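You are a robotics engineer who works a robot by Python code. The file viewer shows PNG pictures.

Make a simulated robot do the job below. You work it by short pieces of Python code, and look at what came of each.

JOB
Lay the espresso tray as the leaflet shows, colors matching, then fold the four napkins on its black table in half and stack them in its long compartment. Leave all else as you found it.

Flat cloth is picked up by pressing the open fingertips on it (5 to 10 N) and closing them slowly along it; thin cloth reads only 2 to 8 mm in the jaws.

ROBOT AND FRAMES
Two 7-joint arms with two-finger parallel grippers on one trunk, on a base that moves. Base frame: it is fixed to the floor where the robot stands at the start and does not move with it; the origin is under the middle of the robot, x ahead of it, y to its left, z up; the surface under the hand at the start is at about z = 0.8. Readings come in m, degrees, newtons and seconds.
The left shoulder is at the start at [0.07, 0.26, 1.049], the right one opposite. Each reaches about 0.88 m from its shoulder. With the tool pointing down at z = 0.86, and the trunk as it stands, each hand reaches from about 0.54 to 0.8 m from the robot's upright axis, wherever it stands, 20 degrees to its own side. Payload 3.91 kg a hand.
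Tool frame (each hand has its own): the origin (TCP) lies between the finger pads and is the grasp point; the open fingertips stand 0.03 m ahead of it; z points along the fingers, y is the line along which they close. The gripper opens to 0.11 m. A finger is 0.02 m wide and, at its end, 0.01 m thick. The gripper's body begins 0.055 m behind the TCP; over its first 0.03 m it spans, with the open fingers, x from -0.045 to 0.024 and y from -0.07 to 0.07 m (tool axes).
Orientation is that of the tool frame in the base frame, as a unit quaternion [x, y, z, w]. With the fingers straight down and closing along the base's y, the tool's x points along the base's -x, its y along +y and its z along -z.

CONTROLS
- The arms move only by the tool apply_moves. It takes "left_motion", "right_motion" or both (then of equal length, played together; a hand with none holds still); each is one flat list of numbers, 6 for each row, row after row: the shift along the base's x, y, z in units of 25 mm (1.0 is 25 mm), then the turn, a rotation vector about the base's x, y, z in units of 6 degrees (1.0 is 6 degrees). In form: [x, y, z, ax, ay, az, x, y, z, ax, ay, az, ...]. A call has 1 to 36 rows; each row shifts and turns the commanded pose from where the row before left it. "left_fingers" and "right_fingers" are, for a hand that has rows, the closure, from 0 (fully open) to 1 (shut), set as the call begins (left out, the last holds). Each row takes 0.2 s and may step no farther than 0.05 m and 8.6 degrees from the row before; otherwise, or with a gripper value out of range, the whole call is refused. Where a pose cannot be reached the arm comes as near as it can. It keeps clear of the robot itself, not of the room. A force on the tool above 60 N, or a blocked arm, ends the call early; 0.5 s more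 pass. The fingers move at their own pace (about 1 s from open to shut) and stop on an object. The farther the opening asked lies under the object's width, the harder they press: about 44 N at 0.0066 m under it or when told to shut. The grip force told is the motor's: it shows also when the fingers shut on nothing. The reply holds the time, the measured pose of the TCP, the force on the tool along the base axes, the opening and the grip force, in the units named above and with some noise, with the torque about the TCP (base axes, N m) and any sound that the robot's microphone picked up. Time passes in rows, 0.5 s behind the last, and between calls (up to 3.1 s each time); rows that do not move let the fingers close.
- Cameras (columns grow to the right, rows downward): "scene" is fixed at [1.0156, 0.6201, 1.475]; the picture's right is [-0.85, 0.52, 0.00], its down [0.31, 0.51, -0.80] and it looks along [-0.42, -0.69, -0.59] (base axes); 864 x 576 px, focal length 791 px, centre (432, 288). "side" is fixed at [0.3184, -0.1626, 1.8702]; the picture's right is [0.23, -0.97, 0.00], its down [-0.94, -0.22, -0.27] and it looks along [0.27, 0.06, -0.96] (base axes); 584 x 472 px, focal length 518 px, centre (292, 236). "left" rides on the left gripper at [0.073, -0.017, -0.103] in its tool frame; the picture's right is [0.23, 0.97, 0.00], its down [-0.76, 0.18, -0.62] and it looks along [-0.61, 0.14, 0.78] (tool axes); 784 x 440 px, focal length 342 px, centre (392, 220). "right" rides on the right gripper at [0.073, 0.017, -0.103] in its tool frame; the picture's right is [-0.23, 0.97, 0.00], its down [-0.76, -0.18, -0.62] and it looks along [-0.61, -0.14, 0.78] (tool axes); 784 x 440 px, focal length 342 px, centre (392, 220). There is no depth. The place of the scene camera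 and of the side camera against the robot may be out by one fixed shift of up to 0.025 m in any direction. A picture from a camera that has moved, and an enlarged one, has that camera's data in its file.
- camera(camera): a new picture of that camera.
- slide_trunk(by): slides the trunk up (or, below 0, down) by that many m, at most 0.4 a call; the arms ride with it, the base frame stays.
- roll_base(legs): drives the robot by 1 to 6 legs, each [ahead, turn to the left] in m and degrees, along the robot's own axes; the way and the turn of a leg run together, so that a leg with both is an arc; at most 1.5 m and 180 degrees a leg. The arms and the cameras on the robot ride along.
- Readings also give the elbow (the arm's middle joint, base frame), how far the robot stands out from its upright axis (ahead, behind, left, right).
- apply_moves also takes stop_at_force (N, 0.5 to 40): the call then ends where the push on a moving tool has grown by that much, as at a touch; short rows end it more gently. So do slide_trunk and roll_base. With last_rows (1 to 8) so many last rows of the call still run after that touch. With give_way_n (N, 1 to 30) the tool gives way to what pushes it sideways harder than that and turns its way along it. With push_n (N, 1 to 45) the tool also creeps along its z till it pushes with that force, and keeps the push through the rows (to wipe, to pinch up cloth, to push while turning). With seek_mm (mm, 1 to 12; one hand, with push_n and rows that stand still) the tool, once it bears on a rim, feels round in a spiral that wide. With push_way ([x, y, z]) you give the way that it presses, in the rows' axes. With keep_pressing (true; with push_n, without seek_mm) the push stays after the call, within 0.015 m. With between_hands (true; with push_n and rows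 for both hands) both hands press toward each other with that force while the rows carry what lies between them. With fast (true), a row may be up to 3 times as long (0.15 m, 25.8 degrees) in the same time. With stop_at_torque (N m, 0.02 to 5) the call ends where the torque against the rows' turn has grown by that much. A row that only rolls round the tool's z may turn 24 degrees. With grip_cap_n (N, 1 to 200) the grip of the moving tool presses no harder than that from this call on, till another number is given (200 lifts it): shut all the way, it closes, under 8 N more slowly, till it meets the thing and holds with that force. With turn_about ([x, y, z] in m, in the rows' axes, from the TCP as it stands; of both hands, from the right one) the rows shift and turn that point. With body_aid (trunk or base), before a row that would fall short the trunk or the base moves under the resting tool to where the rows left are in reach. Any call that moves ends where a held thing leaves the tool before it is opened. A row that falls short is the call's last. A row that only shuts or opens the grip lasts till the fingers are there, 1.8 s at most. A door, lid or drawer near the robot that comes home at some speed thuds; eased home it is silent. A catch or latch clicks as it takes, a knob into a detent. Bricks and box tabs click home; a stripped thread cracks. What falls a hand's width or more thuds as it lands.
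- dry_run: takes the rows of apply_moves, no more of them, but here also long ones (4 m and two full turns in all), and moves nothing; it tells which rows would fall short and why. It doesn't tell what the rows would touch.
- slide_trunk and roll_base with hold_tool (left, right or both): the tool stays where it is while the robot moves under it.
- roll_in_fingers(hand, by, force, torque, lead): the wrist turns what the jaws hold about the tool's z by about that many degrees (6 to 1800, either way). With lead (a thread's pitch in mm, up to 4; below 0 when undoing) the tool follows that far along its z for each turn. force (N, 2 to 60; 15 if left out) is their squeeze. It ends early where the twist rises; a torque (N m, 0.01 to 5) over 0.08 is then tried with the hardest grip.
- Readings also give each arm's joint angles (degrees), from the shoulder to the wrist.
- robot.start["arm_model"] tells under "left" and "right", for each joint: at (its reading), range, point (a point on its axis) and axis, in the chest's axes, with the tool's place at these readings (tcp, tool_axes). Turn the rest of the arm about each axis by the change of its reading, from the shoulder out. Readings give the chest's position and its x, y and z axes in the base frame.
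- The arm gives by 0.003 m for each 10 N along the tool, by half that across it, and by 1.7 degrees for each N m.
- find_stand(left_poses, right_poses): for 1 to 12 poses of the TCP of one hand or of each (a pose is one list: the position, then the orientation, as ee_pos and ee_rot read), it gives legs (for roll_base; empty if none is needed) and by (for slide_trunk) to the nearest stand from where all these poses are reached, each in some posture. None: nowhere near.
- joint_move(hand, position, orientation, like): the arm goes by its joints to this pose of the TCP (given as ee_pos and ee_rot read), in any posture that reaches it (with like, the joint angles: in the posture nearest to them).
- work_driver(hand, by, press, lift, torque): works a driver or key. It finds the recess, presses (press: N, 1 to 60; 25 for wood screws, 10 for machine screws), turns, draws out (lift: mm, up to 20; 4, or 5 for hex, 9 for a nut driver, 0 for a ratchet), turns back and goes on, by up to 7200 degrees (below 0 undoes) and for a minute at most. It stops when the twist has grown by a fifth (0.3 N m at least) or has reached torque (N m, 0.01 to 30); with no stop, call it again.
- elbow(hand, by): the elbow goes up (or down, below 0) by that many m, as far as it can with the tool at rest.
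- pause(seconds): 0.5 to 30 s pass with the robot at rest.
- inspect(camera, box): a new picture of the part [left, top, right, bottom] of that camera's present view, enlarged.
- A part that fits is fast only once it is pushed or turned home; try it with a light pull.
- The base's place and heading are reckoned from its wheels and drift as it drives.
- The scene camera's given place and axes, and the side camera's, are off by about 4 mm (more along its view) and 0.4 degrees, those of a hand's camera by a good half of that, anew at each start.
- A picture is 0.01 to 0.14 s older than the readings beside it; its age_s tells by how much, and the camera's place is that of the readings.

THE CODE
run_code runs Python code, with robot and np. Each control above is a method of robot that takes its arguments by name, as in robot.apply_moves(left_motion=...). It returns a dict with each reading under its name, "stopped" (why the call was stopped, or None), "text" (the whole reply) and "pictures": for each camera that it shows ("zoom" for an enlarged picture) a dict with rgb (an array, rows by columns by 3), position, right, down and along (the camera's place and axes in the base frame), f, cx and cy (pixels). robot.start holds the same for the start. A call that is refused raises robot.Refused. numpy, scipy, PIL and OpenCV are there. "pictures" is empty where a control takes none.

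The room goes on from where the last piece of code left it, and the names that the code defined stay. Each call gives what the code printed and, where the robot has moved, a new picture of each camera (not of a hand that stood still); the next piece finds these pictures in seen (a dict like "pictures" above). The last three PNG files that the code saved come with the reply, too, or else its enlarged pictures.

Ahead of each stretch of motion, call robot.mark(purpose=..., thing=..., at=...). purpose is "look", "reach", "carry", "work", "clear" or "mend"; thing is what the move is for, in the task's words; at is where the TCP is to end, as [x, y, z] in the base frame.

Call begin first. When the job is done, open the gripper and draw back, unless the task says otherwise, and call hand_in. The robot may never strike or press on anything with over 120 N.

Request:
begin()

```text
The code runs in /workdir/runs/start0.
t: 0.0
left_ee_pos: [0.5143, 0.3873, 0.953]
left_ee_rot: [0.0, 1.0, 0.0, 0.0]
left_contact_force: [0.0, 0.0, 0.0]
left_ft_torque: [0.0, 0.0, 0.0]
left_width: 0.11
left_grip_force: 0.0
left_joint angles: [135.2, 41.6, -133.1, 99.3, -75.1, 30.2, 139.2]
left_elbow: [0.295, 0.494, 1.246]
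right_ee_pos: [0.374, -0.0967, 1.0325]
right_ee_rot: [-0.001, 1.0, 0.0, -0.001]
right_contact_force: [0.0, 0.0, 0.0]
right_ft_torque: [0.0, 0.0, 0.0]
right_width: 0.11
right_grip_force: 0.1
right_joint angles: [153.9, 12.3, -121.6, 122.7, -41.9, 44.7, -157.8]
right_elbow: [0.25, -0.315, 1.379]
trunk travel left (down, up): [-0.559, 0.381]
robot x, y, heading: [0.0008, 0.0009, -0.1]
stands out: [0.57, 0.28, 0.58, 0.39]
chest position: [0.0002, 0.0001, 1.0492]
chest axes: [[1.0, 0.0, -0.0001], [0.0, 1.0, -0.0001], [0.0001, 0.0001, 1.0]]
at 0 s; pictures: scene, right, left, side
```

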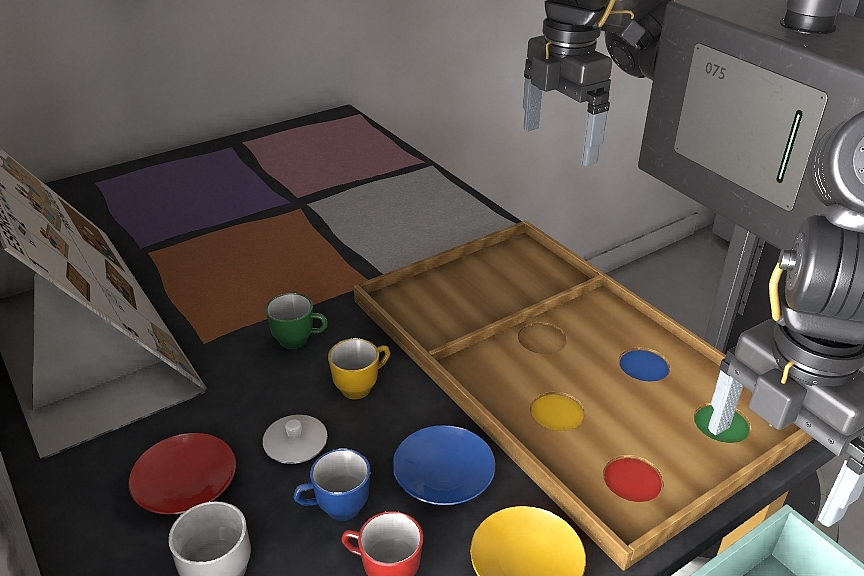

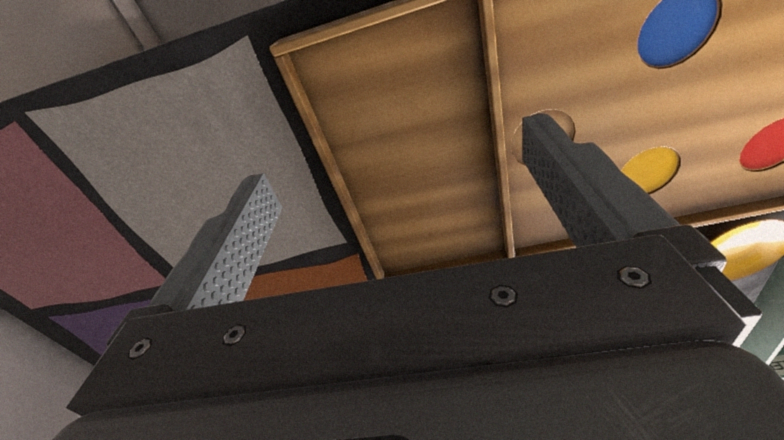

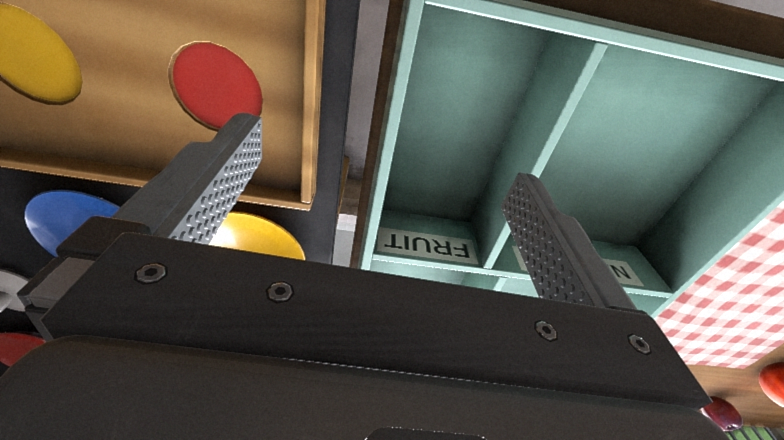

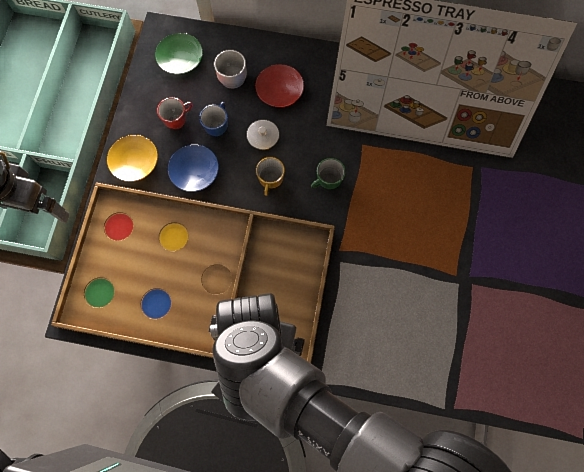

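```python
from PIL import Image
import json
print(robot.start.keys())
def save(p,name):
    Image.fromarray(np.asarray(p['rgb']).astype(np.uint8)).save(name)
r=robot.inspect(camera='side',box=[320,0,584,170])
print(r['text'])
save(r['pictures']['zoom'],'leaf.png')
r=robot.inspect(camera='side',box=[430,80,540,160]); save(r['pictures']['zoom'],'leaf2.png')
r=robot.inspect(camera='side',box=[330,60,450,150]); save(r['pictures']['zoom'],'leaf3.png')
```

```text
dict_keys(['stopped', 'text', 't', 'left_ee_pos', 'left_ee_rot', 'left_contact_force', 'left_ft_torque', 'left_width', 'left_grip_force', 'left_joint angles', 'left_elbow', 'right_ee_pos', 'right_ee_rot', 'right_contact_force', 'right_ft_torque', 'right_width', 'right_grip_force', 'right_joint angles', 'right_elbow', 'trunk travel left (down, up)', 'robot x, y, heading', 'stands out', 'chest position', 'chest axes', 'pictures', 'arm_model'])
2.21 times; it has an f, cx and cy of its own
at 0 s; pictures: leaf.png, leaf2.png, leaf3.png
```

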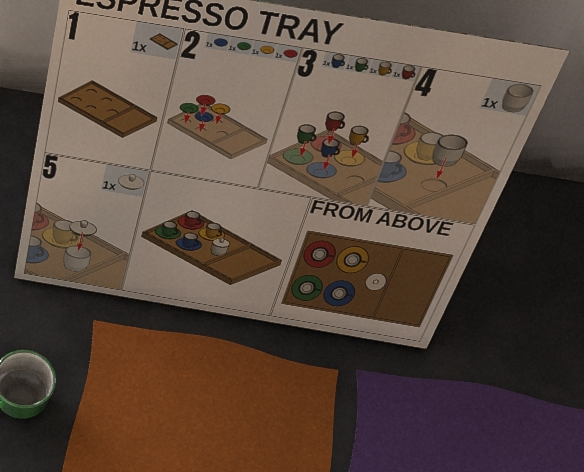

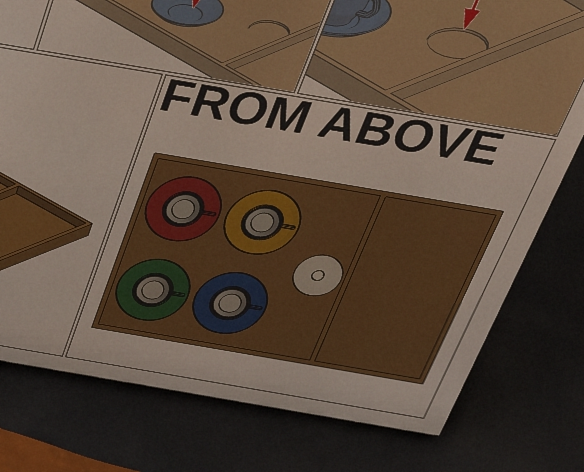

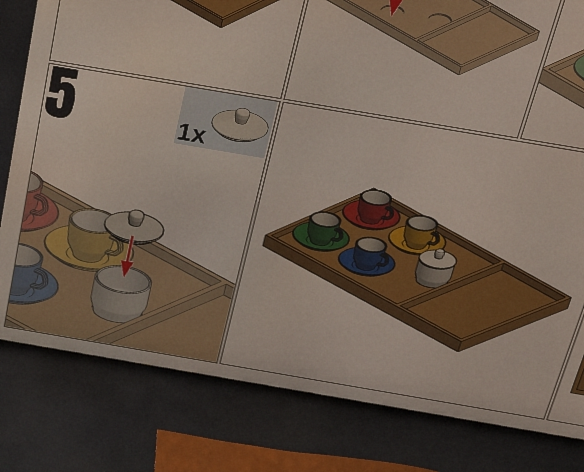

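```python
r=robot.inspect(camera='side',box=[390,5,470,75]); save(r['pictures']['zoom'],'a.png')
r=robot.inspect(camera='side',box=[440,15,560,105]); save(r['pictures']['zoom'],'b.png')
r=robot.inspect(camera='side',box=[90,20,360,220]); save(r['pictures']['zoom'],'c.png')
print({k:v for k,v in r['pictures']['zoom'].items() if k!='rgb'})
for k,p in robot.start['pictures'].items(): print(k,{k:v for k,v in p.items() if k!='rgb'})
print(json.dumps(robot.start['arm_model']))
```

```text
{'position': array([ 0.3184, -0.1626,  1.8702]), 'right': array([ 0.2332, -0.9724,  0.    ]), 'down': array([-0.9356, -0.2244, -0.2726]), 'along': array([ 0.2651,  0.0636, -0.9621]), 'f': 1121.0, 'cx': 436.9, 'cy': 486.9, 'age_s': 0.096}
scene {'position': array([1.0156, 0.6201, 1.475 ]), 'right': array([-0.852 ,  0.5236,  0.    ]), 'down': array([ 0.311 ,  0.5061, -0.8045]), 'along': array([-0.4212, -0.6854, -0.594 ]), 'f': 791.3, 'cx': 432.0, 'cy': 288.0, 'age_s': 0.077}
right {'position': array([ 0.3022, -0.0798,  1.1354]), 'right': array([ 2.265e-01,  9.740e-01, -2.000e-04]), 'down': array([ 0.7639, -0.1776,  0.6205]), 'along': array([ 0.6043, -0.1407, -0.7842]), 'f': 341.6, 'cx': 392.0, 'cy': 220.0, 'age_s': 0.035}
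left {'position': array([0.442 , 0.37  , 1.0564]), 'right': array([-2.268e-01,  9.739e-01,  6.000e-04]), 'down': array([0.763 , 0.1774, 0.6215]), 'along': array([ 0.6053,  0.1414, -0.7834]), 'f': 341.6, 'cx': 392.0, 'cy': 220.0, 'age_s': 0.017}
side {'position': array([ 0.3184, -0.1626,  1.8702]), 'right': array([ 0.2332, -0.9724,  0.    ]), 'down': array([-0.9356, -0.2244, -0.2726]), 'along': array([ 0.2651,  0.0636, -0.9621]), 'f': 518.3, 'cx': 292.0, 'cy': 236.0, 'age_s': 0.096}
{"left": {"at": [135.25, 41.56, -133.12, 99.33, -75.13, 30.15, 139.15], "range": [[-66.0, 170.0], [-23.0, 147.0], [-147.0, 147.0], [2.0, 144.0], [-84.0, 84.0], [-115.0, 115.0], [-172.0, 172.0]], "point": [[0.0699, 0.1876, 0.0001], [0.0699, 0.26, 0.0001], [0.1296, 0.3353, 0.0605], [0.2948, 0.4941, 0.197], [0.4845, 0.3616, 0.1611], [0.5139, 0.3871, 0.0941], [0.514, 0.387, 0.0391]], "axis": [[0.0, -1.0, -0.0001], [-0.7102, -0.0001, 0.704], [-0.5268, -0.6633, -0.5315], [0.1993, 0.5115, -0.8358], [-0.6537, -0.566, -0.5023], [-0.6544, 0.7561, -0.0003], [-0.0002, 0.0003, 1.0]], "slides": [false, false, false, false, false, false, false], "tcp": [0.514, 0.387, -0.0959], "tool_axes": [[-1.0, -0.0004, -0.0002], [-0.0004, 1.0, -0.0003], [0.0002, -0.0003, -1.0]]}, "right": {"at": [153.89, 12.34, -121.56, 122.71, -41.86, 44.65, -157.8], "range": [[-66.0, 170.0], [-23.0, 147.0], [-147.0, 147.0], [2.0, 144.0], [-84.0, 84.0], [-115.0, 115.0], [-172.0, 172.0]], "point": [[0.0699, -0.1879, 0.0001], [0.0699, -0.2603, 0.0], [0.1186, -0.2846, 0.0996], [0.2496, -0.3154, 0.3299], [0.3235, -0.1177, 0.2287], [0.3739, -0.097, 0.1735], [0.3738, -0.097, 0.1185]], "axis": [[0.0, -1.0, -0.0001], [0.898, 0.0001, -0.44], [0.4299, -0.2138, 0.8772], [-0.716, 0.5112, 0.4755], [0.6589, 0.2699, 0.7021], [-0.3794, 0.9252, 0.0004],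 [-0.0011, 0.0, -1.0]], "slides": [false, false, false, false, false, false, false], "tcp": [0.3737, -0.097, -0.0165], "tool_axes": [[-1.0, -0.0016, 0.0011], [-0.0016, 1.0, 0.0], [-0.0011, 0.0, -1.0]]}}
at 0 s; pictures: a.png, b.png, c.png
```

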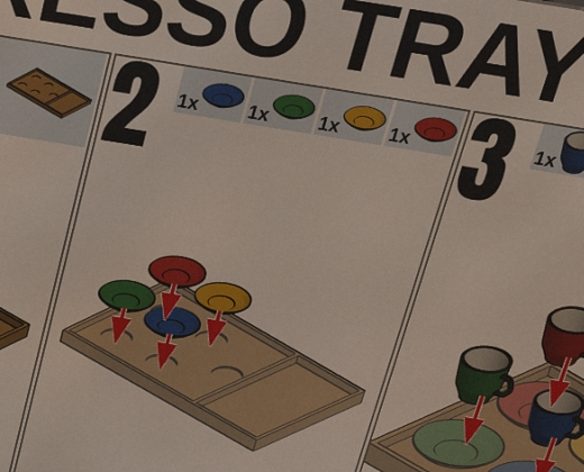

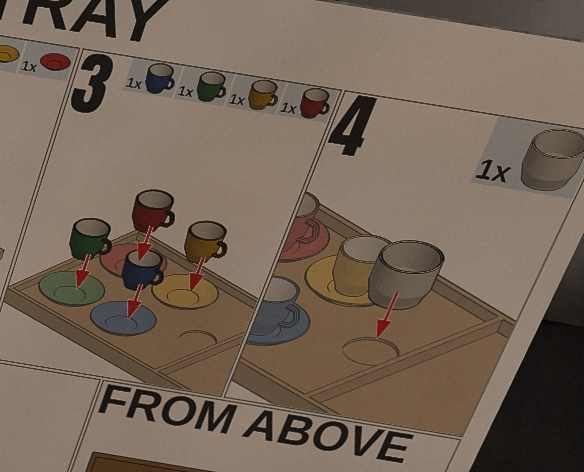

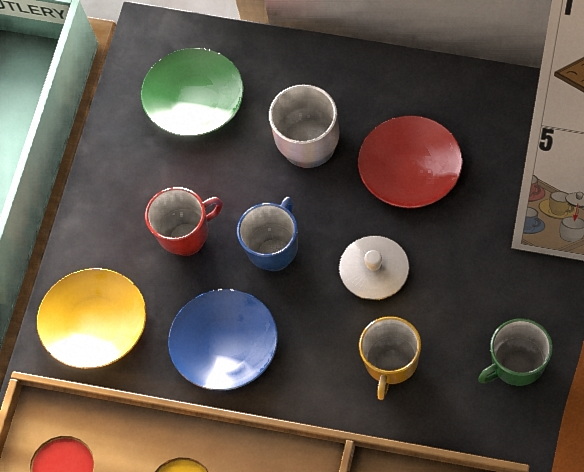

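```python
import cv2
from scipy.spatial.transform import Rotation as R
from scipy.optimize import least_squares
def cam(p): return {k:(np.array(v,float) if k in('position','right','down','along') else v) for k,v in p.items()}
def proj(p,X):
    X=np.atleast_2d(X)-p['position']
    z=X@p['along']
    return np.stack([p['cx']+p['f']*(X@p['right'])/z,p['cy']+p['f']*(X@p['down'])/z],-1)
def ray(p,u,v):
    d=p['along']+p['right']*(u-p['cx'])/p['f']+p['down']*(v-p['cy'])/p['f']
    return d/np.linalg.norm(d)
def bp(p,u,v,z):
    d=ray(p,u,v); return p['position']+d*(z-p['position'][2])/d[2]
def tri(obs):
    A=np.zeros((3,3));b=np.zeros(3)
    for p,u,v in obs:
        d=ray(p,u,v);M=np.eye(3)-np.outer(d,d);A+=M;b+=M@p['position']
    X=np.linalg.solve(A,b)
    return X,[np.round(proj(p,X)[0]-[u,v],1) for p,u,v in obs]
np.set_printoptions(precision=4,suppress=True,linewidth=150)
S0=robot.start['pictures']
Z={}
def zoom(c,box,name):
    r=robot.inspect(camera=c,box=box); p=r['pictures']['zoom']; Z[name]=p; save(p,name+'.png'); return p
zoom('scene',[110,400,350,576],'sc1')
zoom('scene',[340,400,600,576],'sc2')
zoom('scene',[230,270,440,430],'sc3')
```

```text
at 0 s; pictures: sc1.png, sc2.png, sc3.png
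```

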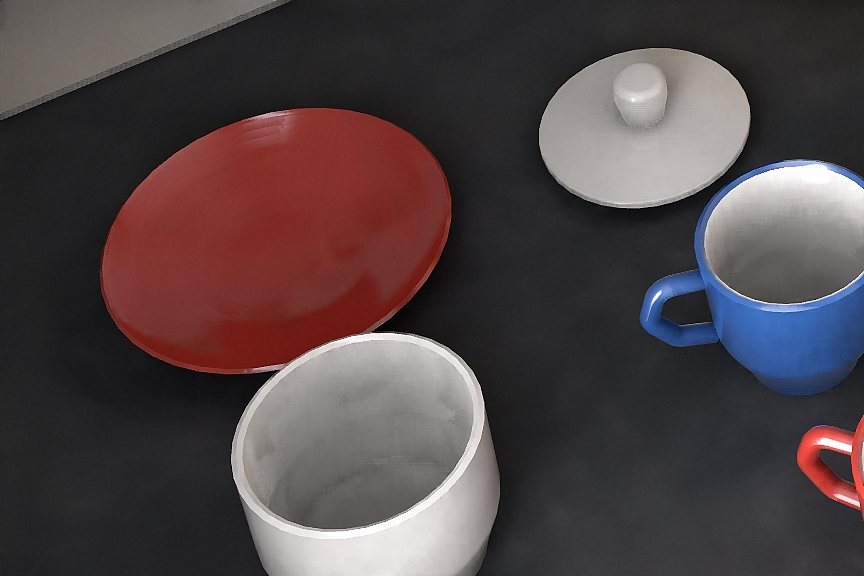

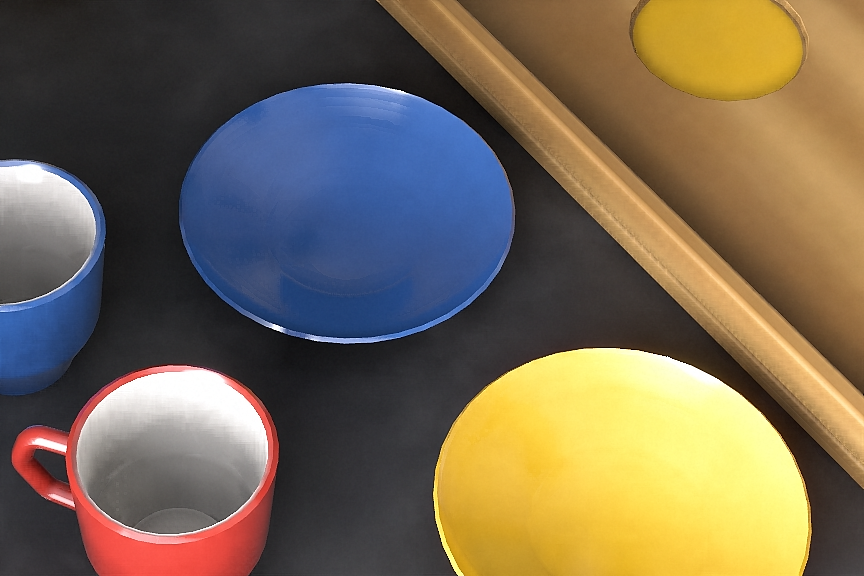

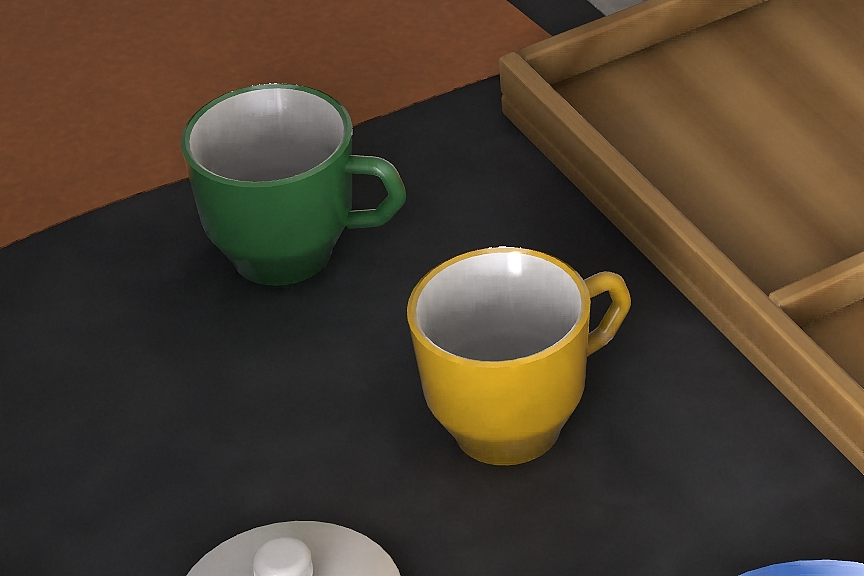

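```python
zoom('scene',[490,300,830,576],'sc4')
zoom('side',[40,170,280,370],'sd1')
zoom('scene',[500,40,660,180],'sc5')
for h in ['left','right']:
    P=np.array(robot.start[h+'_ee_pos']);Q=R.from_quat(robot.start[h+'_ee_rot'])
    for s in (-1,1):
        X=P+Q.apply([0,s*0.06,0.03])
        print(h,s,X,proj(S0['scene'],X),proj(S0['side'],X),proj(Z['sc4'],X),proj(Z['sc5'],X),proj(S0[h],X))
```

```text
left -1 [0.5143 0.3273 0.923 ] [[724.8889 437.7551]] [[ 67.5119 217.7515]] [[573.6432 287.5308]] [[1028.0789 1636.4099]] [[252.548  135.1754]]
left 1 [0.5143 0.4473 0.923 ] [[837.1498 529.5829]] [[  8.8645 203.9619]] [[807.9256 479.1704]] [[1489.9334 2014.2002]] [[518.1799 189.8948]]
right -1 [ 0.3741 -0.1567  1.0025] [[534.1609 132.756 ]] [[296.4166 347.6768]] [[ 175.6042 -348.9857]] [[243.4017 381.6083]] [[265.6821 190.0076]]
right 1 [ 0.3738 -0.0367  1.0025] [[592.3666 167.9605]] [[225.8151 330.551 ]] [[ 297.0764 -275.5158]] [[482.8669 526.4437]] [[532.6333 134.4807]]
at 0 s; pictures: sc4.png, sd1.png, sc5.png
```

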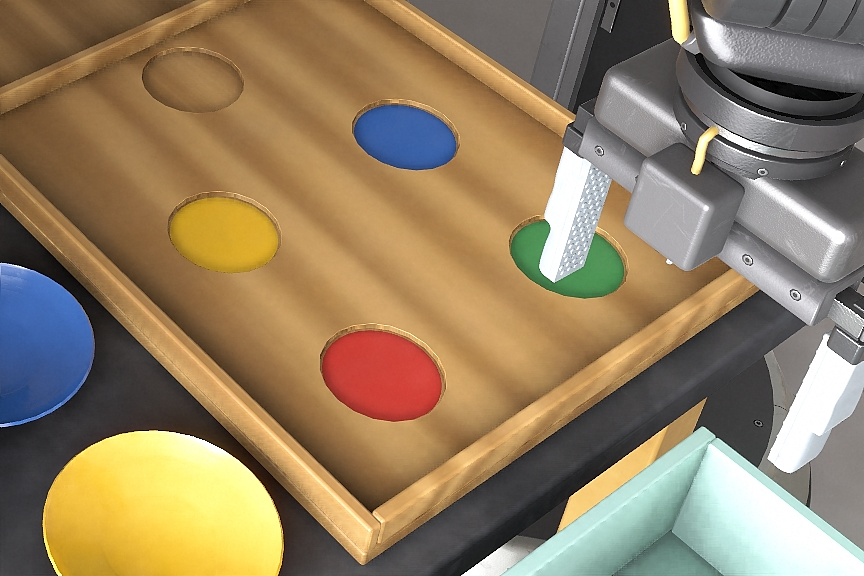

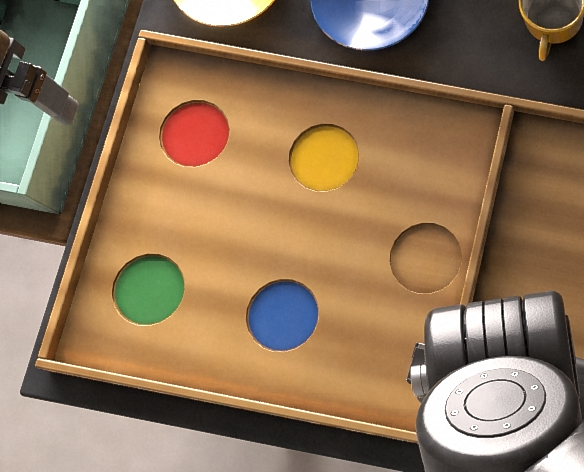

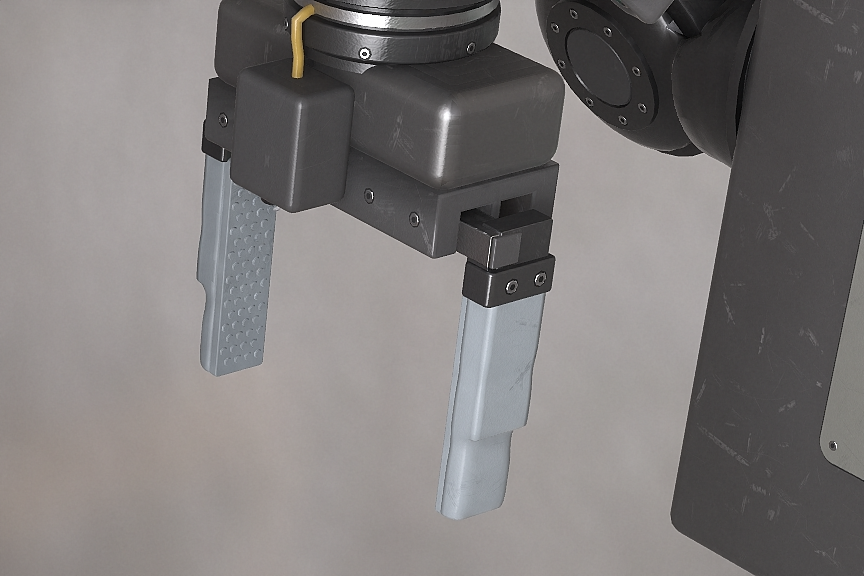

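```python
zoom('left',[0,0,392,260],'l1')
zoom('right',[450,0,784,260],'r1')
zoom('right',[0,0,450,330],'r2')
```

```text
at 0 s; pictures: l1.png, r1.png, r2.png
```

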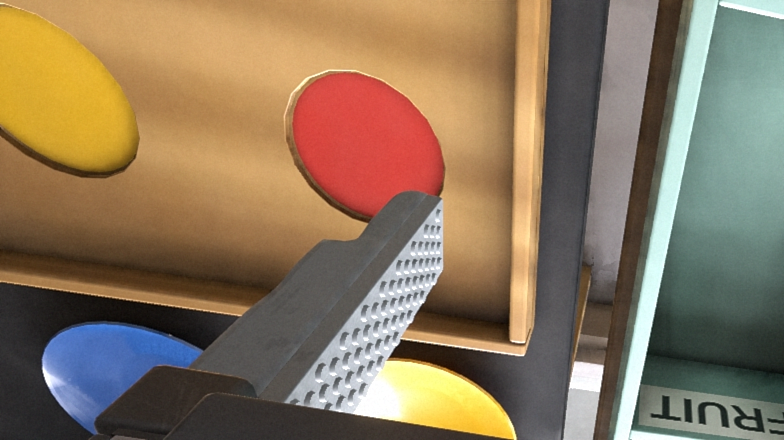

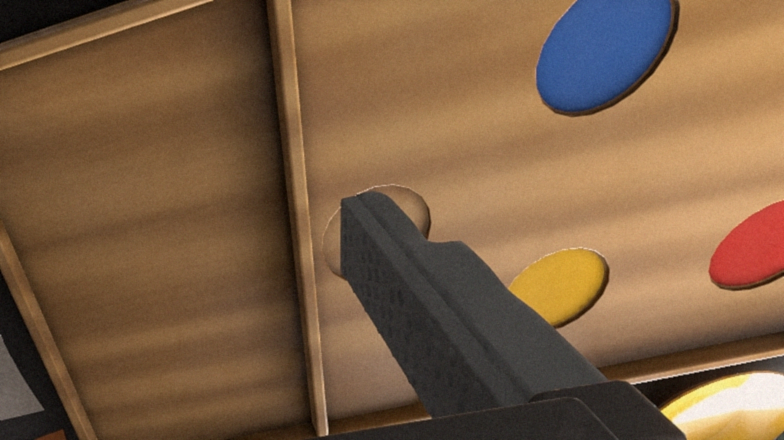

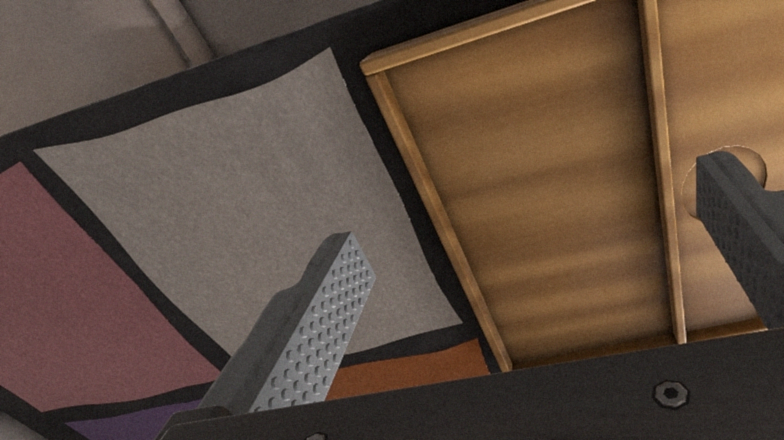

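```python
zoom('scene',[80,90,540,360],'sc6')
zoom('scene',[330,200,640,400],'sc7')
zoom('side',[230,130,584,440],'sd2')
```

```text
at 0 s; pictures: sc6.png, sc7.png, sd2.png
```

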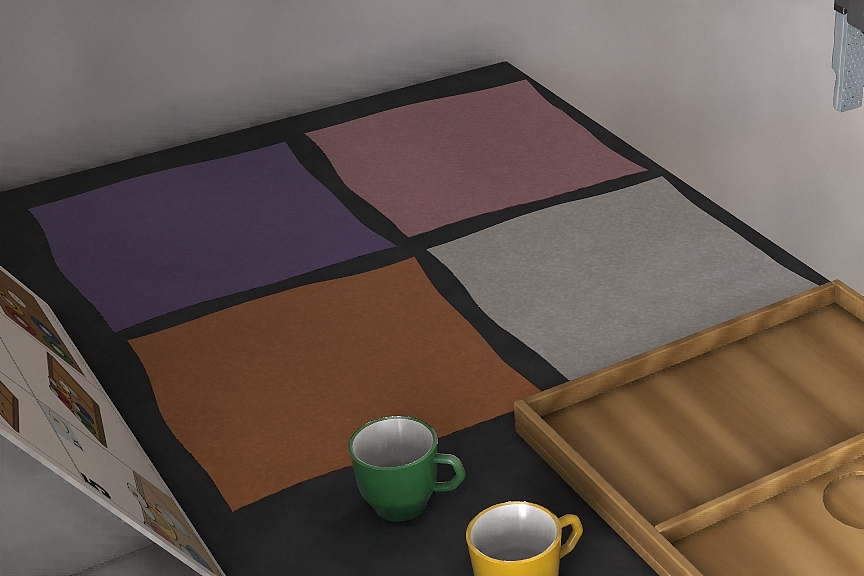

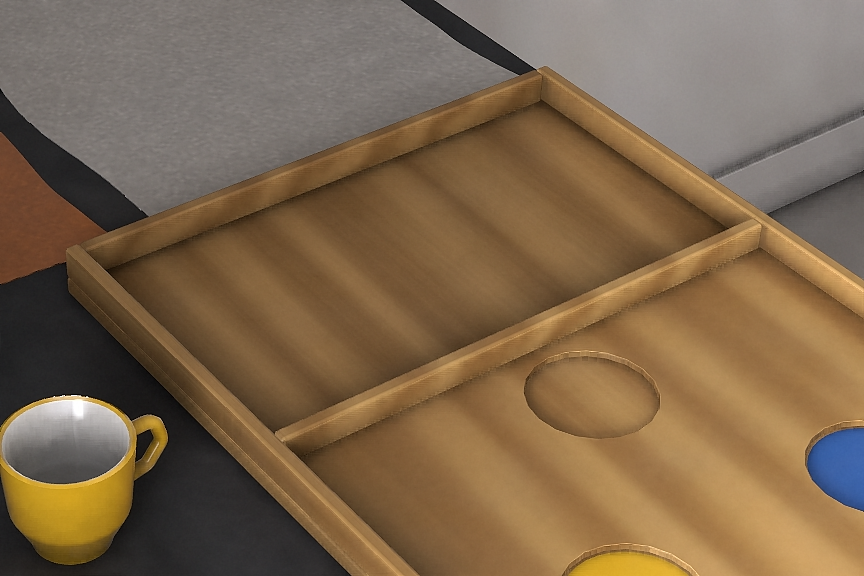

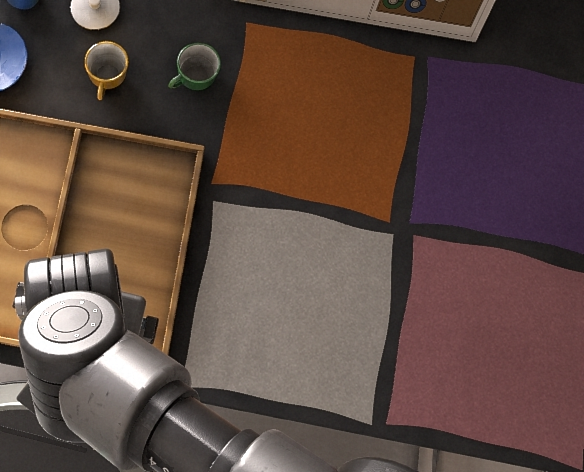

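```python
CAMOF={'sc':'scene','sd':'side','l':'left','r':'right'}
def camname(n):
    for k in ['sc','sd','l','r']:
        if n.startswith(k): return CAMOF[k]
def adj(p,d):
    q=dict(p); Rr=R.from_rotvec(d[3:6])
    q['position']=p['position']+d[:3]
    for k in('right','down','along'): q[k]=Rr.apply(p[k])
    return q
OB={
'g_nr':[('r2',34,150),('sc6',662,176),('sd2',372,424)],
'p_nl':[('r2',21,162),('sc6',648,170),('sd2',386,423)],
'g_fl':[('r2',463,322),('sd2',213,201)],
'o_nl':[('r2',478,339),('sd2',212,183)],
'g_fr':[('sc6',426,249),('sd2',393,235)],
'o_nr':[('sc6',414,256),('sd2',391,221)],
'p_fl':[('sc6',409,237),('sd2',414,235)],
'v_nl':[('sc6',396,245),('sd2',411,221)],
'o_fl':[('sc6',233,511),('sd2',247,23)],
'o_fr':[('sc6',127,340),('sd2',415,57)],
'v_fl':[('sc6',115,333),('sd2',429,58)],
'p_fr':[('sc6',304,133),('r2',42,411)],
'v_nr':[('sc6',286,142),('r2',64,421)],
'g_nl':[('r2',331,48)],'p_nr':[('sc6',527,80)],'v_fr':[('sc6',28,210)]}
# edge points of colored discs
def mask_edge(p,seed,tol=14):
    im=np.asarray(p['rgb']).astype(np.uint8)
    hsv=cv2.cvtColor(cv2.GaussianBlur(im,(3,3),0),cv2.COLOR_RGB2LAB).astype(float)
    c=hsv[seed[1]-3:seed[1]+4,seed[0]-3:seed[0]+4].mean((0,1))
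    m=(np.linalg.norm((hsv-c)*[0.25,1,1],axis=2)<tol).astype(np.uint8)
    n,l=cv2.connectedComponents(m)
    m=(l==l[seed[1],seed[0]]).astype(np.uint8)
    cs,_=cv2.findContours(m,cv2.RETR_EXTERNAL,cv2.CHAIN_APPROX_NONE)
    return max(cs,key=len)[:,0,:].astype(float)+0.5
for n,s in [('sc4',(383,375)),('sc4',(224,235)),('sc4',(405,138)),('sd1',(195,133)),('sd1',(324,158)),('sd1',(282,315)),('sd1',(148,290)),('l1',(360,130)),('r1',(565,285))]:
    e=mask_edge(Z[n],s)
    X=np.array([bp(Z[n],u,v,0.808) for u,v in e])
    f=least_squares(lambda a:np.hypot(X[:,0]-a[0],X[:,1]-a[1])-a[2],[*X.mean(0)[:2],0.028],loss='soft_l1',f_scale=0.0005)
    print(n,s,f.x,np.std(f.fun))
for k,o in OB.items():
    if len(o)>1: print(k,*tri([(Z[n],u,v) for n,u,v in o]))
```

```text
sc4 (383, 375) [0.5394 0.2567 0.0284] 0.0005097921062278846
sc4 (224, 235) [0.5451 0.1362 0.0283] 0.0005904434029492264
sc4 (405, 138) [0.4017 0.129  0.0279] 0.0006757179946581329
sd1 (195, 133) [0.5428 0.2714 0.0276] 0.00077326595214096
sd1 (324, 158) [0.5481 0.1503 0.0276] 0.0008237599539284247
sd1 (282, 315) [0.4043 0.1441 0.0278] 0.0006881798974243345
sd1 (148, 290) [0.3981 0.2644 0.0276] 0.0007716545966290545
l1 (360, 130) [0.5452 0.2669 0.0286] 0.0021581442581695017
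r1 (565, 285) [0.5498 0.1515 0.0264] 0.002739429582119328
g_nr [ 0.3434 -0.4655  0.804 ] [array([-3.3,  1.4]), array([3.5, 2.4]), array([ 1.4, -1.5])]
p_nl [ 0.3488 -0.4828  0.8042] [array([-3.1,  1.3]), array([3.4, 2.4]), array([ 1.4, -1.5])]
g_fl [ 0.5809 -0.2047  0.802 ] [array([0.2, 0.1]), array([0.1, 0.1])]
o_nl [ 0.6061 -0.1975  0.8021] [array([-0.4, -0.1]), array([-0.3, -0.2])]
g_fr [ 0.5939 -0.4555  0.8065] [array([4.1, 1.3]), array([ 2. , -1.9])]
o_nr [ 0.6104 -0.4482  0.8088] [array([2. , 0.7]), array([ 1., -1.])]
p_fl [ 0.5994 -0.4825  0.8074] [array([2.8, 0.9]), array([ 1.4, -1.3])]
v_nl [ 0.6164 -0.4746  0.8087] [array([1.5, 0.5]), array([ 0.8, -0.8])]
o_fl [ 0.8563 -0.1982  0.808 ] [array([3.3, 1.1]), array([ 1.1, -1.3])]
o_fr [ 0.8601 -0.4464  0.8088] [array([3.1, 1.2]), array([ 1.2, -1.4])]
v_fl [ 0.8649 -0.4673  0.8055] [array([3. , 1.2]), array([ 1.1, -1.4])]
p_fr [ 0.605  -0.7348  0.8029] [array([1. , 3.3]), array([-3.2,  2.4])]
v_nr [ 0.6273 -0.726   0.8025] [array([1. , 3.2]), array([-2.9,  2.3])]
at 0 s; pictures: none, as the robot has not moved
```

```python
zoom('side',[30,180,100,240],'sd3')
zoom('scene',[690,380,770,450],'sc8')
for nm,h in(('sc8','left'),('sd3','left')):
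    P=np.array(robot.start[h+'_ee_pos']);Q=R.from_quat(robot.start[h+'_ee_rot'])
    for x in(-0.01,0.01):
        for y in (-0.055,-0.065):
            print(nm,x,y,proj(Z[nm],P+Q.apply([x,y,0.03])))
h='right';P=np.array(robot.start[h+'_ee_pos']);Q=R.from_quat(robot.start[h+'_ee_rot'])
for x in(-0.01,0.01):
    for y in (-0.055,0.055,0.065): print('sc5',x,y,proj(Z['sc5'],P+Q.apply([x,y,0.03])),proj(Z['r1'],P+Q.apply([x,y,0.03])),proj(Z['r2'],P+Q.apply([x,y,0.03])))
h='left';P=np.array(robot.start[h+'_ee_pos']);Q=R.from_quat(robot.start[h+'_ee_rot'])
for x in(-0.01,0.01): print('l1',proj(Z['l1'],P+Q.apply([x,-0.055,0.03])))
```

```text
sc8 -0.01 -0.055 [[362.5501 538.263 ]]
sc8 -0.01 -0.065 [[294.3131 481.654 ]]
sc8 0.01 -0.055 [[485.274 468.837]]
sc8 0.01 -0.065 [[416.6806 413.5028]]
sd3 -0.01 -0.055 [[306.7684 254.5511]]
sd3 -0.01 -0.065 [[345.4134 263.6113]]
sd3 0.01 -0.055 [[278.1364 330.4568]]
sd3 0.01 -0.065 [[316.9697 339.6141]]
sc5 -0.01 -0.055 [[228.5808 394.2148]] [[-60.9541 346.9408]] [[379.6488 273.3188]]
sc5 -0.01 0.055 [[447.1484 528.0345]] [[337.6567 267.4092]] [[693.7246 210.6539]]
sc5 -0.01 0.065 [[468.6611 541.2058]] [[378.0982 259.3403]] [[725.5895 204.2961]]
sc5 0.01 -0.055 [[276.5362 380.246 ]] [[-92.8609 286.8163]] [[354.5087 225.9452]]
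sc5 0.01 0.055 [[496.8575 511.9051]] [[337.5657 193.3101]] [[693.6529 152.2692]]
sc5 0.01 0.065 [[518.5289 524.8554]] [[381.6434 183.7346]] [[728.3828 144.7244]]
l1 [[448.203  268.3087]]
l1 [[448.3278 194.665 ]]
at 0 s; pictures: sd3.png, sc8.png
```

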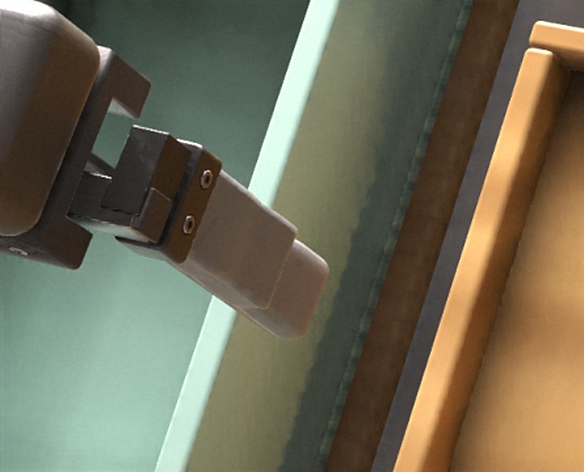

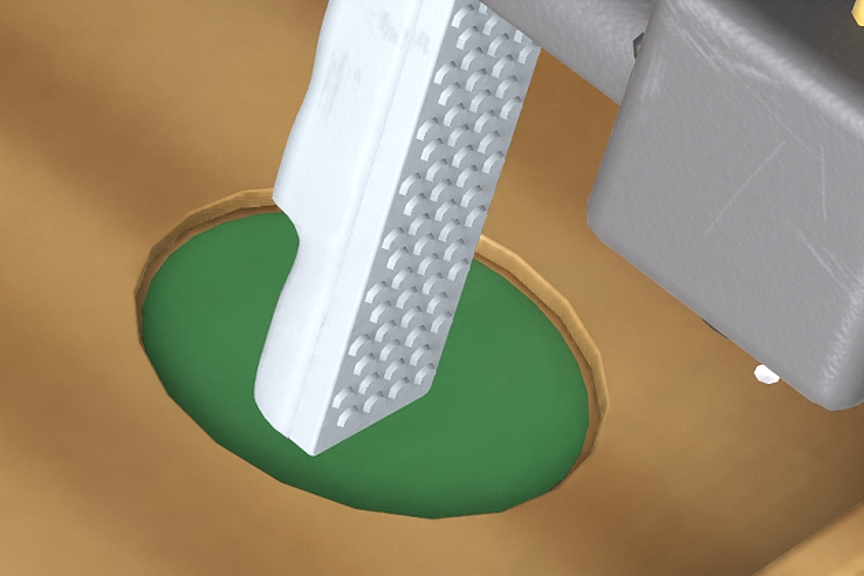

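```python
def tp(h,x,y,z=0.03):
    return np.array(robot.start[h+'_ee_pos'])+R.from_quat(robot.start[h+'_ee_rot']).apply([x,y,z])
FIX=[('sc8',314,456,tp('left',-.01,-.056)),('sc8',433,388,tp('left',.01,-.056)),
('sc5',218,376,tp('right',-.01,-.056)),('sc5',263,363,tp('right',.01,-.056)),('sc5',437,513,tp('right',-.01,.056)),
('l1',443,269,tp('left',-.01,-.056)),('l1',442,197,tp('left',.01,-.056)),
('r1',342,199,tp('right',.01,.056)),('r2',375,275,tp('right',-.01,-.056)),('r2',353,232,tp('right',.01,-.056)),
('sd3',319,303,tp('left',0,-.064,0.028))]
def good(n,s,bad=None):
    e=mask_edge(Z[n],s)
    X=np.array([bp(Z[n],u,v,0.808) for u,v in e])
    f=least_squares(lambda a:np.hypot(X[:,0]-a[0],X[:,1]-a[1])-a[2],[*X.mean(0)[:2],0.028],loss='cauchy',f_scale=0.0005)
    return e[np.abs(f.fun)<0.001][::6]
DISC={'red':[('sc4',(383,375)),('sd1',(195,133)),('l1',(360,130))],
'yel':[('sc4',(224,235)),('sd1',(324,158)),('r1',(565,285))],
'blu':[('sc4',(405,138)),('sd1',(282,315)),('r1',(600,50))],
'grn':[('sd1',(148,290)),('sc8',(480,430))]}
DE={k:[(n,good(n,s)) for n,s in v] for k,v in DISC.items()}
names=['scene','side','left','right']
pk=[k for k,o in OB.items() if len(o)>1]
def unpack(a):
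    D={n:a[6*i:6*i+6] for i,n in enumerate(names)}
    i=24
    zt,zd,rd=a[i:i+3];i+=3
    pts={k:np.array([*a[i+2*j:i+2*j+2],zt]) for j,k in enumerate(pk)};i+=2*len(pk)
    dc={k:a[i+2*j:i+2*j+2] for j,k in enumerate(DISC)}
    return D,zt,zd,rd,pts,dc
def bpv(p,e,z):
    d=p['along'][None]+p['right'][None]*((e[:,0]-p['cx'])/p['f'])[:,None]+p['down'][None]*((e[:,1]-p['cy'])/p['f'])[:,None]
    return p['position']+d*((z-p['position'][2])/d[:,2])[:,None]
def res(a,verbose=False):
    D,zt,zd,rd,pts,dc=unpack(a);r=[]
    for n in names:
        st,sr=(0.012,0.005) if n in('scene','side') else (0.002,0.003)
        r+=list(D[n][:3]/st)+list(D[n][3:]/sr)
    for n,u,v,X in FIX:
        p=adj(Z[n],D[camname(n)]);e=(proj(p,X)[0]-[u,v])*np.linalg.norm(X-p['position'])/p['f']
        r+=list(e/0.0007)
        if verbose:print(n,e*1000)
    for k in pk:
        for n,u,v in OB[k]:
            p=adj(Z[n],D[camname(n)]);X=pts[k];e=(proj(p,X)[0]-[u,v])*np.linalg.norm(X-p['position'])/p['f']
            r+=list(e/0.0015)
            if verbose:print(k,n,e*1000)
    for k,v in DE.items():
        for n,e in v:
            p=adj(Z[n],D[camname(n)]);X=bpv(p,e,zd)
            q=np.hypot(X[:,0]-dc[k][0],X[:,1]-dc[k][1])-rd
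            r+=list(q/0.0007*np.sqrt(4/len(e)))
            if verbose:print(k,n,np.std(q)*1000,np.mean(q)*1000)
    return np.array(r)
a0=[0]*24+[0.802,0.808,0.028]
for k in pk:a0+=list(tri([(Z[n],u,v) for n,u,v in OB[k]])[0][:2])
a0+=[.543,.27,.548,.15,.404,.144,.398,.264]
f=least_squares(res,a0,loss='soft_l1',x_scale=0.001)
res(f.x,True)
D,zt,zd,rd,pts,dc=unpack(f.x)
print(D,zt,zd,rd,pts,dc,sep='\n')
```

```text
sc8 [-0.57  0.09]
sc8 [-0.246  0.159]
sc5 [-0.5216  0.3419]
sc5 [0.3784 0.1374]
sc5 [-0.1316 -0.6155]
l1 [-0.193   0.2697]
l1 [-0.0199 -0.4289]
r1 [-0.1125 -0.5478]
r2 [0.857  0.6367]
r2 [-0.3973 -0.7859]
sd3 [-1.539  -0.0214]
g_nr r2 [0.0075 0.0516]
g_nr sc6 [ 0.0739 -0.117 ]
g_nr sd2 [-0.0124 -0.0097]
p_nl r2 [ 0.2543 -0.2072]
p_nl sc6 [-0.0761 -0.0179]
p_nl sd2 [0.2743 0.1378]
g_fl r2 [-0.2052  0.4351]
g_fl sd2 [-0.3221  0.1867]
o_nl r2 [-0.8445  0.1365]
o_nl sd2 [-0.7708 -0.2797]
g_fr sc6 [0.9838 0.0056]
g_fr sd2 [ 0.5213 -0.7673]
o_nr sc6 [-1.1671  0.8231]
o_nr sd2 [-0.2998  1.3678]
p_fl sc6 [-0.2782  0.3071]
p_fl sd2 [-0.0579  0.3306]
v_nl sc6 [-1.6481  0.6081]
v_nl sd2 [-0.4768  1.6865]
o_fl sc6 [-0.5421 -0.426 ]
o_fl sd2 [-0.5006  0.3116]
o_fr sc6 [-0.1563  0.6026]
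o_fr sd2 [0.1426 0.3872]
v_fl sc6 [ 0.1405 -1.9129]
v_fl sd2 [-0.4055 -0.6412]
p_fr sc6 [ 0.1312 -0.017 ]
p_fr r2 [-0.0072  0.1617]
v_nr sc6 [ 0.2672 -0.5095]
v_nr r2 [0.1262 0.2727]
red sc4 0.49754438580059585 0.34379562896114696
red sd1 0.6360369285959978 -0.44623877333001777
red l1 0.38504759070338457 0.4715463628812058
yel sc4 0.5421745885464925 0.3465582707703857
yel sd1 0.5953606011402041 -0.7103469738586567
yel r1 0.830776482057288 -0.45606924617604916
blu sc4 0.6093821386958022 -0.196372949965687
blu sd1 0.6490755352032969 -0.14691844676923596
blu r1 0.5001500349078746 0.4119863108117896
grn sd1 0.49679390315616306 -0.4152521875867499
grn sc8 0.5992493730912196 0.5408514916938182
{'scene': array([ 0.0053,  0.0097, -0.0017,  0.0006,  0.0024, -0.0007]), 'side': array([-0.0014, -0.0031, -0.0015,  0.0013, -0.0032, -0.0004]), 'left': array([ 0.0005, -0.0003, -0.0021,  0.0012, -0.0001,  0.0003]), 'right': array([-0.0013,  0.0004, -0.0008, -0.0008, -0.0033, -0.0008])}
0.799851861393299
0.8095173655999881
0.027930091388167797
{'g_nr': array([ 0.3431, -0.4665,  0.7999]), 'p_nl': array([ 0.3485, -0.4841,  0.7999]), 'g_fl': array([ 0.5831, -0.2063,  0.7999]), 'o_nl': array([ 0.6084, -0.199 ,  0.7999]), 'g_fr': array([ 0.5948, -0.457 ,  0.7999]), 'o_nr': array([ 0.6114, -0.451 ,  0.7999]), 'p_fl': array([ 0.6004, -0.4847,  0.7999]), 'v_nl': array([ 0.6175, -0.4777,  0.7999]), 'o_fl': array([ 0.8597, -0.1989,  0.7999]), 'o_fr': array([ 0.8634, -0.4495,  0.7999]), 'v_fl': array([ 0.8675, -0.469 ,  0.7999]), 'p_fr': array([ 0.6049, -0.7348,  0.7999]), 'v_nr': array([ 0.6272, -0.7258,  0.7999])}
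{'red': array([0.5444, 0.2688]), 'yel': array([0.5499, 0.1484]), 'blu': array([0.4066, 0.1411]), 'grn': array([0.4004, 0.2614])}
at 0 s; pictures: none, as the robot has not moved
```

```python
from scipy.ndimage import map_coordinates, gaussian_filter
def cal(p,c): return adj(p,D[c])
def shot(c,X,rad,full=None):
    p0=cal(full if full is not None else S0[c],c)
    u,v=proj(p0,X)[0]; s=rad*p0['f']/((np.array(X)-p0['position'])@p0['along'])
    H,W=p0['rgb'].shape[:2]
    box=[int(max(0,u-s)),int(max(0,v-s)),int(min(W,u+s)),int(min(H,v+s))]
    return cal(robot.inspect(camera=c,box=box)['pictures']['zoom'],c)
def circ(c,n=72):
    t=np.linspace(0,2*np.pi,n,endpoint=False)
    return np.stack([c[0]+c[3]*np.cos(t),c[1]+c[3]*np.sin(t),np.full(n,c[2])],1)
def draw(p,curves,pts=(),im=None,col=(0,255,255)):
    im=np.ascontiguousarray(np.asarray(p['rgb']).astype(np.uint8).copy()) if im is None else im
    for C in curves:
        for u,v in proj(p,C):
            if abs(u)<1e4 and abs(v)<1e4: cv2.circle(im,(int(round(u-.5)),int(round(v-.5))),1,col,-1)
    for X in pts:
        u,v=proj(p,X)[0]; cv2.drawMarker(im,(int(u),int(v)),(255,0,255),cv2.MARKER_CROSS,10,1)
    return im
def edges(p,c,w=0.004,n=90):
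    im=gaussian_filter(np.asarray(p['rgb']).astype(float),(1,1,0));H,W=im.shape[:2]
    im=np.sqrt(im)*16
    out=[]
    rs=np.linspace(-w,w,41)
    for t in np.linspace(0,2*np.pi,n,endpoint=False):
        X=np.stack([c[0]+(c[3]+rs)*np.cos(t),c[1]+(c[3]+rs)*np.sin(t),np.full(len(rs),c[2])],1)
        uv=proj(p,X)
        if uv.min()<2 or uv[:,0].max()>W-2 or uv[:,1].max()>H-2: continue
        s=np.stack([map_coordinates(im[...,k],[uv[:,1]-.5,uv[:,0]-.5],order=1) for k in range(3)],1)
        g=np.linalg.norm(np.gradient(s,axis=0),axis=1)
        i=np.argmax(g[1:-1])+1
        out.append(uv[i])
    return np.array(out)
def fitc(ps,c,ws=(0.006,0.003,0.0015),fixz=False,fixr=False):
    c=np.array(c,float)
    for w in ws:
        E=[edges(p,c,w) for p in ps]
        c0=c.copy()
        def rr(a):
            o=[]
            for p,e in zip(ps,E):
                if len(e):
                    X=bpv(p,e,a[2]);o+=list(np.hypot(X[:,0]-a[0],X[:,1]-a[1])-a[3])
            if fixz:o+=[(a[2]-c0[2])*10]*10
            if fixr:o+=[(a[3]-c0[3])*10]*10
            return np.array(o)
        f=least_squares(rr,c,loss='cauchy',f_scale=0.0004,x_scale=0.001);c=f.x
    return c,np.median(np.abs(f.fun))
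def tile(ims,name,h=400,cols=3):
    ims=[cv2.resize(i,(int(i.shape[1]*h/i.shape[0]),h),interpolation=cv2.INTER_AREA) for i in ims]
    rows=[np.hstack(ims[i:i+cols]) for i in range(0,len(ims),cols)]
    W=max(r.shape[1] for r in rows)
    Image.fromarray(np.vstack([np.pad(r,((0,0),(0,W-r.shape[1]),(0,0))) for r in rows])).save(name)
sd=cal(S0['side'],'side');sc=cal(S0['scene'],'scene')
G={'sY':((132,158),(528,550),.052),'sB':((193,167),(444,464),.052),'sR':((279,86),(182,473),.052),'sG':((178,53),None,.052),
'cR':((171,110),(391,538),.028),'cB':((213,117),(340,471),.028),'cY':((270,170),(353,355),.028),'cG':((331,172),(289,307),.028),'bowl':((230,64),(208,532),.035),'lid':((263,134),(294,438),.035)}
C={};PS={}
for k,(a,b,r_) in G.items():
    X=tri([(sd,*a),(sc,*b)])[0] if b else bp(sd,*a,C['sB'][2])
    ps=[shot('side',X,0.075)]+([shot('scene',X,0.075)] if b else [])
    PS[k]=ps
    C[k],e=fitc(ps,[*X,r_],fixz=b is None);print(k,X,C[k],round(e*1000,2))
tile([draw(p,[circ(C[k])]) for k in ['sY','sB','sR','sG','lid'] for p in PS[k]],'a.png',h=330,cols=4)
tile([draw(p,[circ(C[k])]) for k in ['cR','cB','cY','cG','bowl'] for p in PS[k]],'b.png',h=330,cols=4)
```

```text
sY [0.7002 0.2872 0.8235] [0.7017 0.2882 0.8204 0.0553] 0.13
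sB [0.7112 0.1525 0.8206] [0.7102 0.1515 0.8202 0.0552] 0.23
sR [0.9523 0.0175 0.8185] [0.9523 0.0166 0.8204 0.0551] 0.43
sG [0.9811 0.2684 0.8202] [0.981  0.266  0.8202 0.0553] 0.08
cR [0.8164 0.227  0.8553] [0.8171 0.2264 0.8567 0.0282] 0.42
cB [0.8212 0.1324 0.8564] [0.8202 0.1321 0.8568 0.0284] 0.42
cY [ 0.7298 -0.0185  0.8554] [ 0.7299 -0.0184  0.8568  0.0286] 0.49
cG [ 0.7563 -0.1449  0.854 ] [ 0.7571 -0.1437  0.8546  0.0272] 0.38
bowl [0.9579 0.1322 0.855 ] [0.9588 0.133  0.8576 0.0336] 0.42
lid [0.8293 0.025  0.8099] [0.8285 0.0249 0.8088 0.0367] 0.33
at 0 s; pictures: a.png, b.png
```

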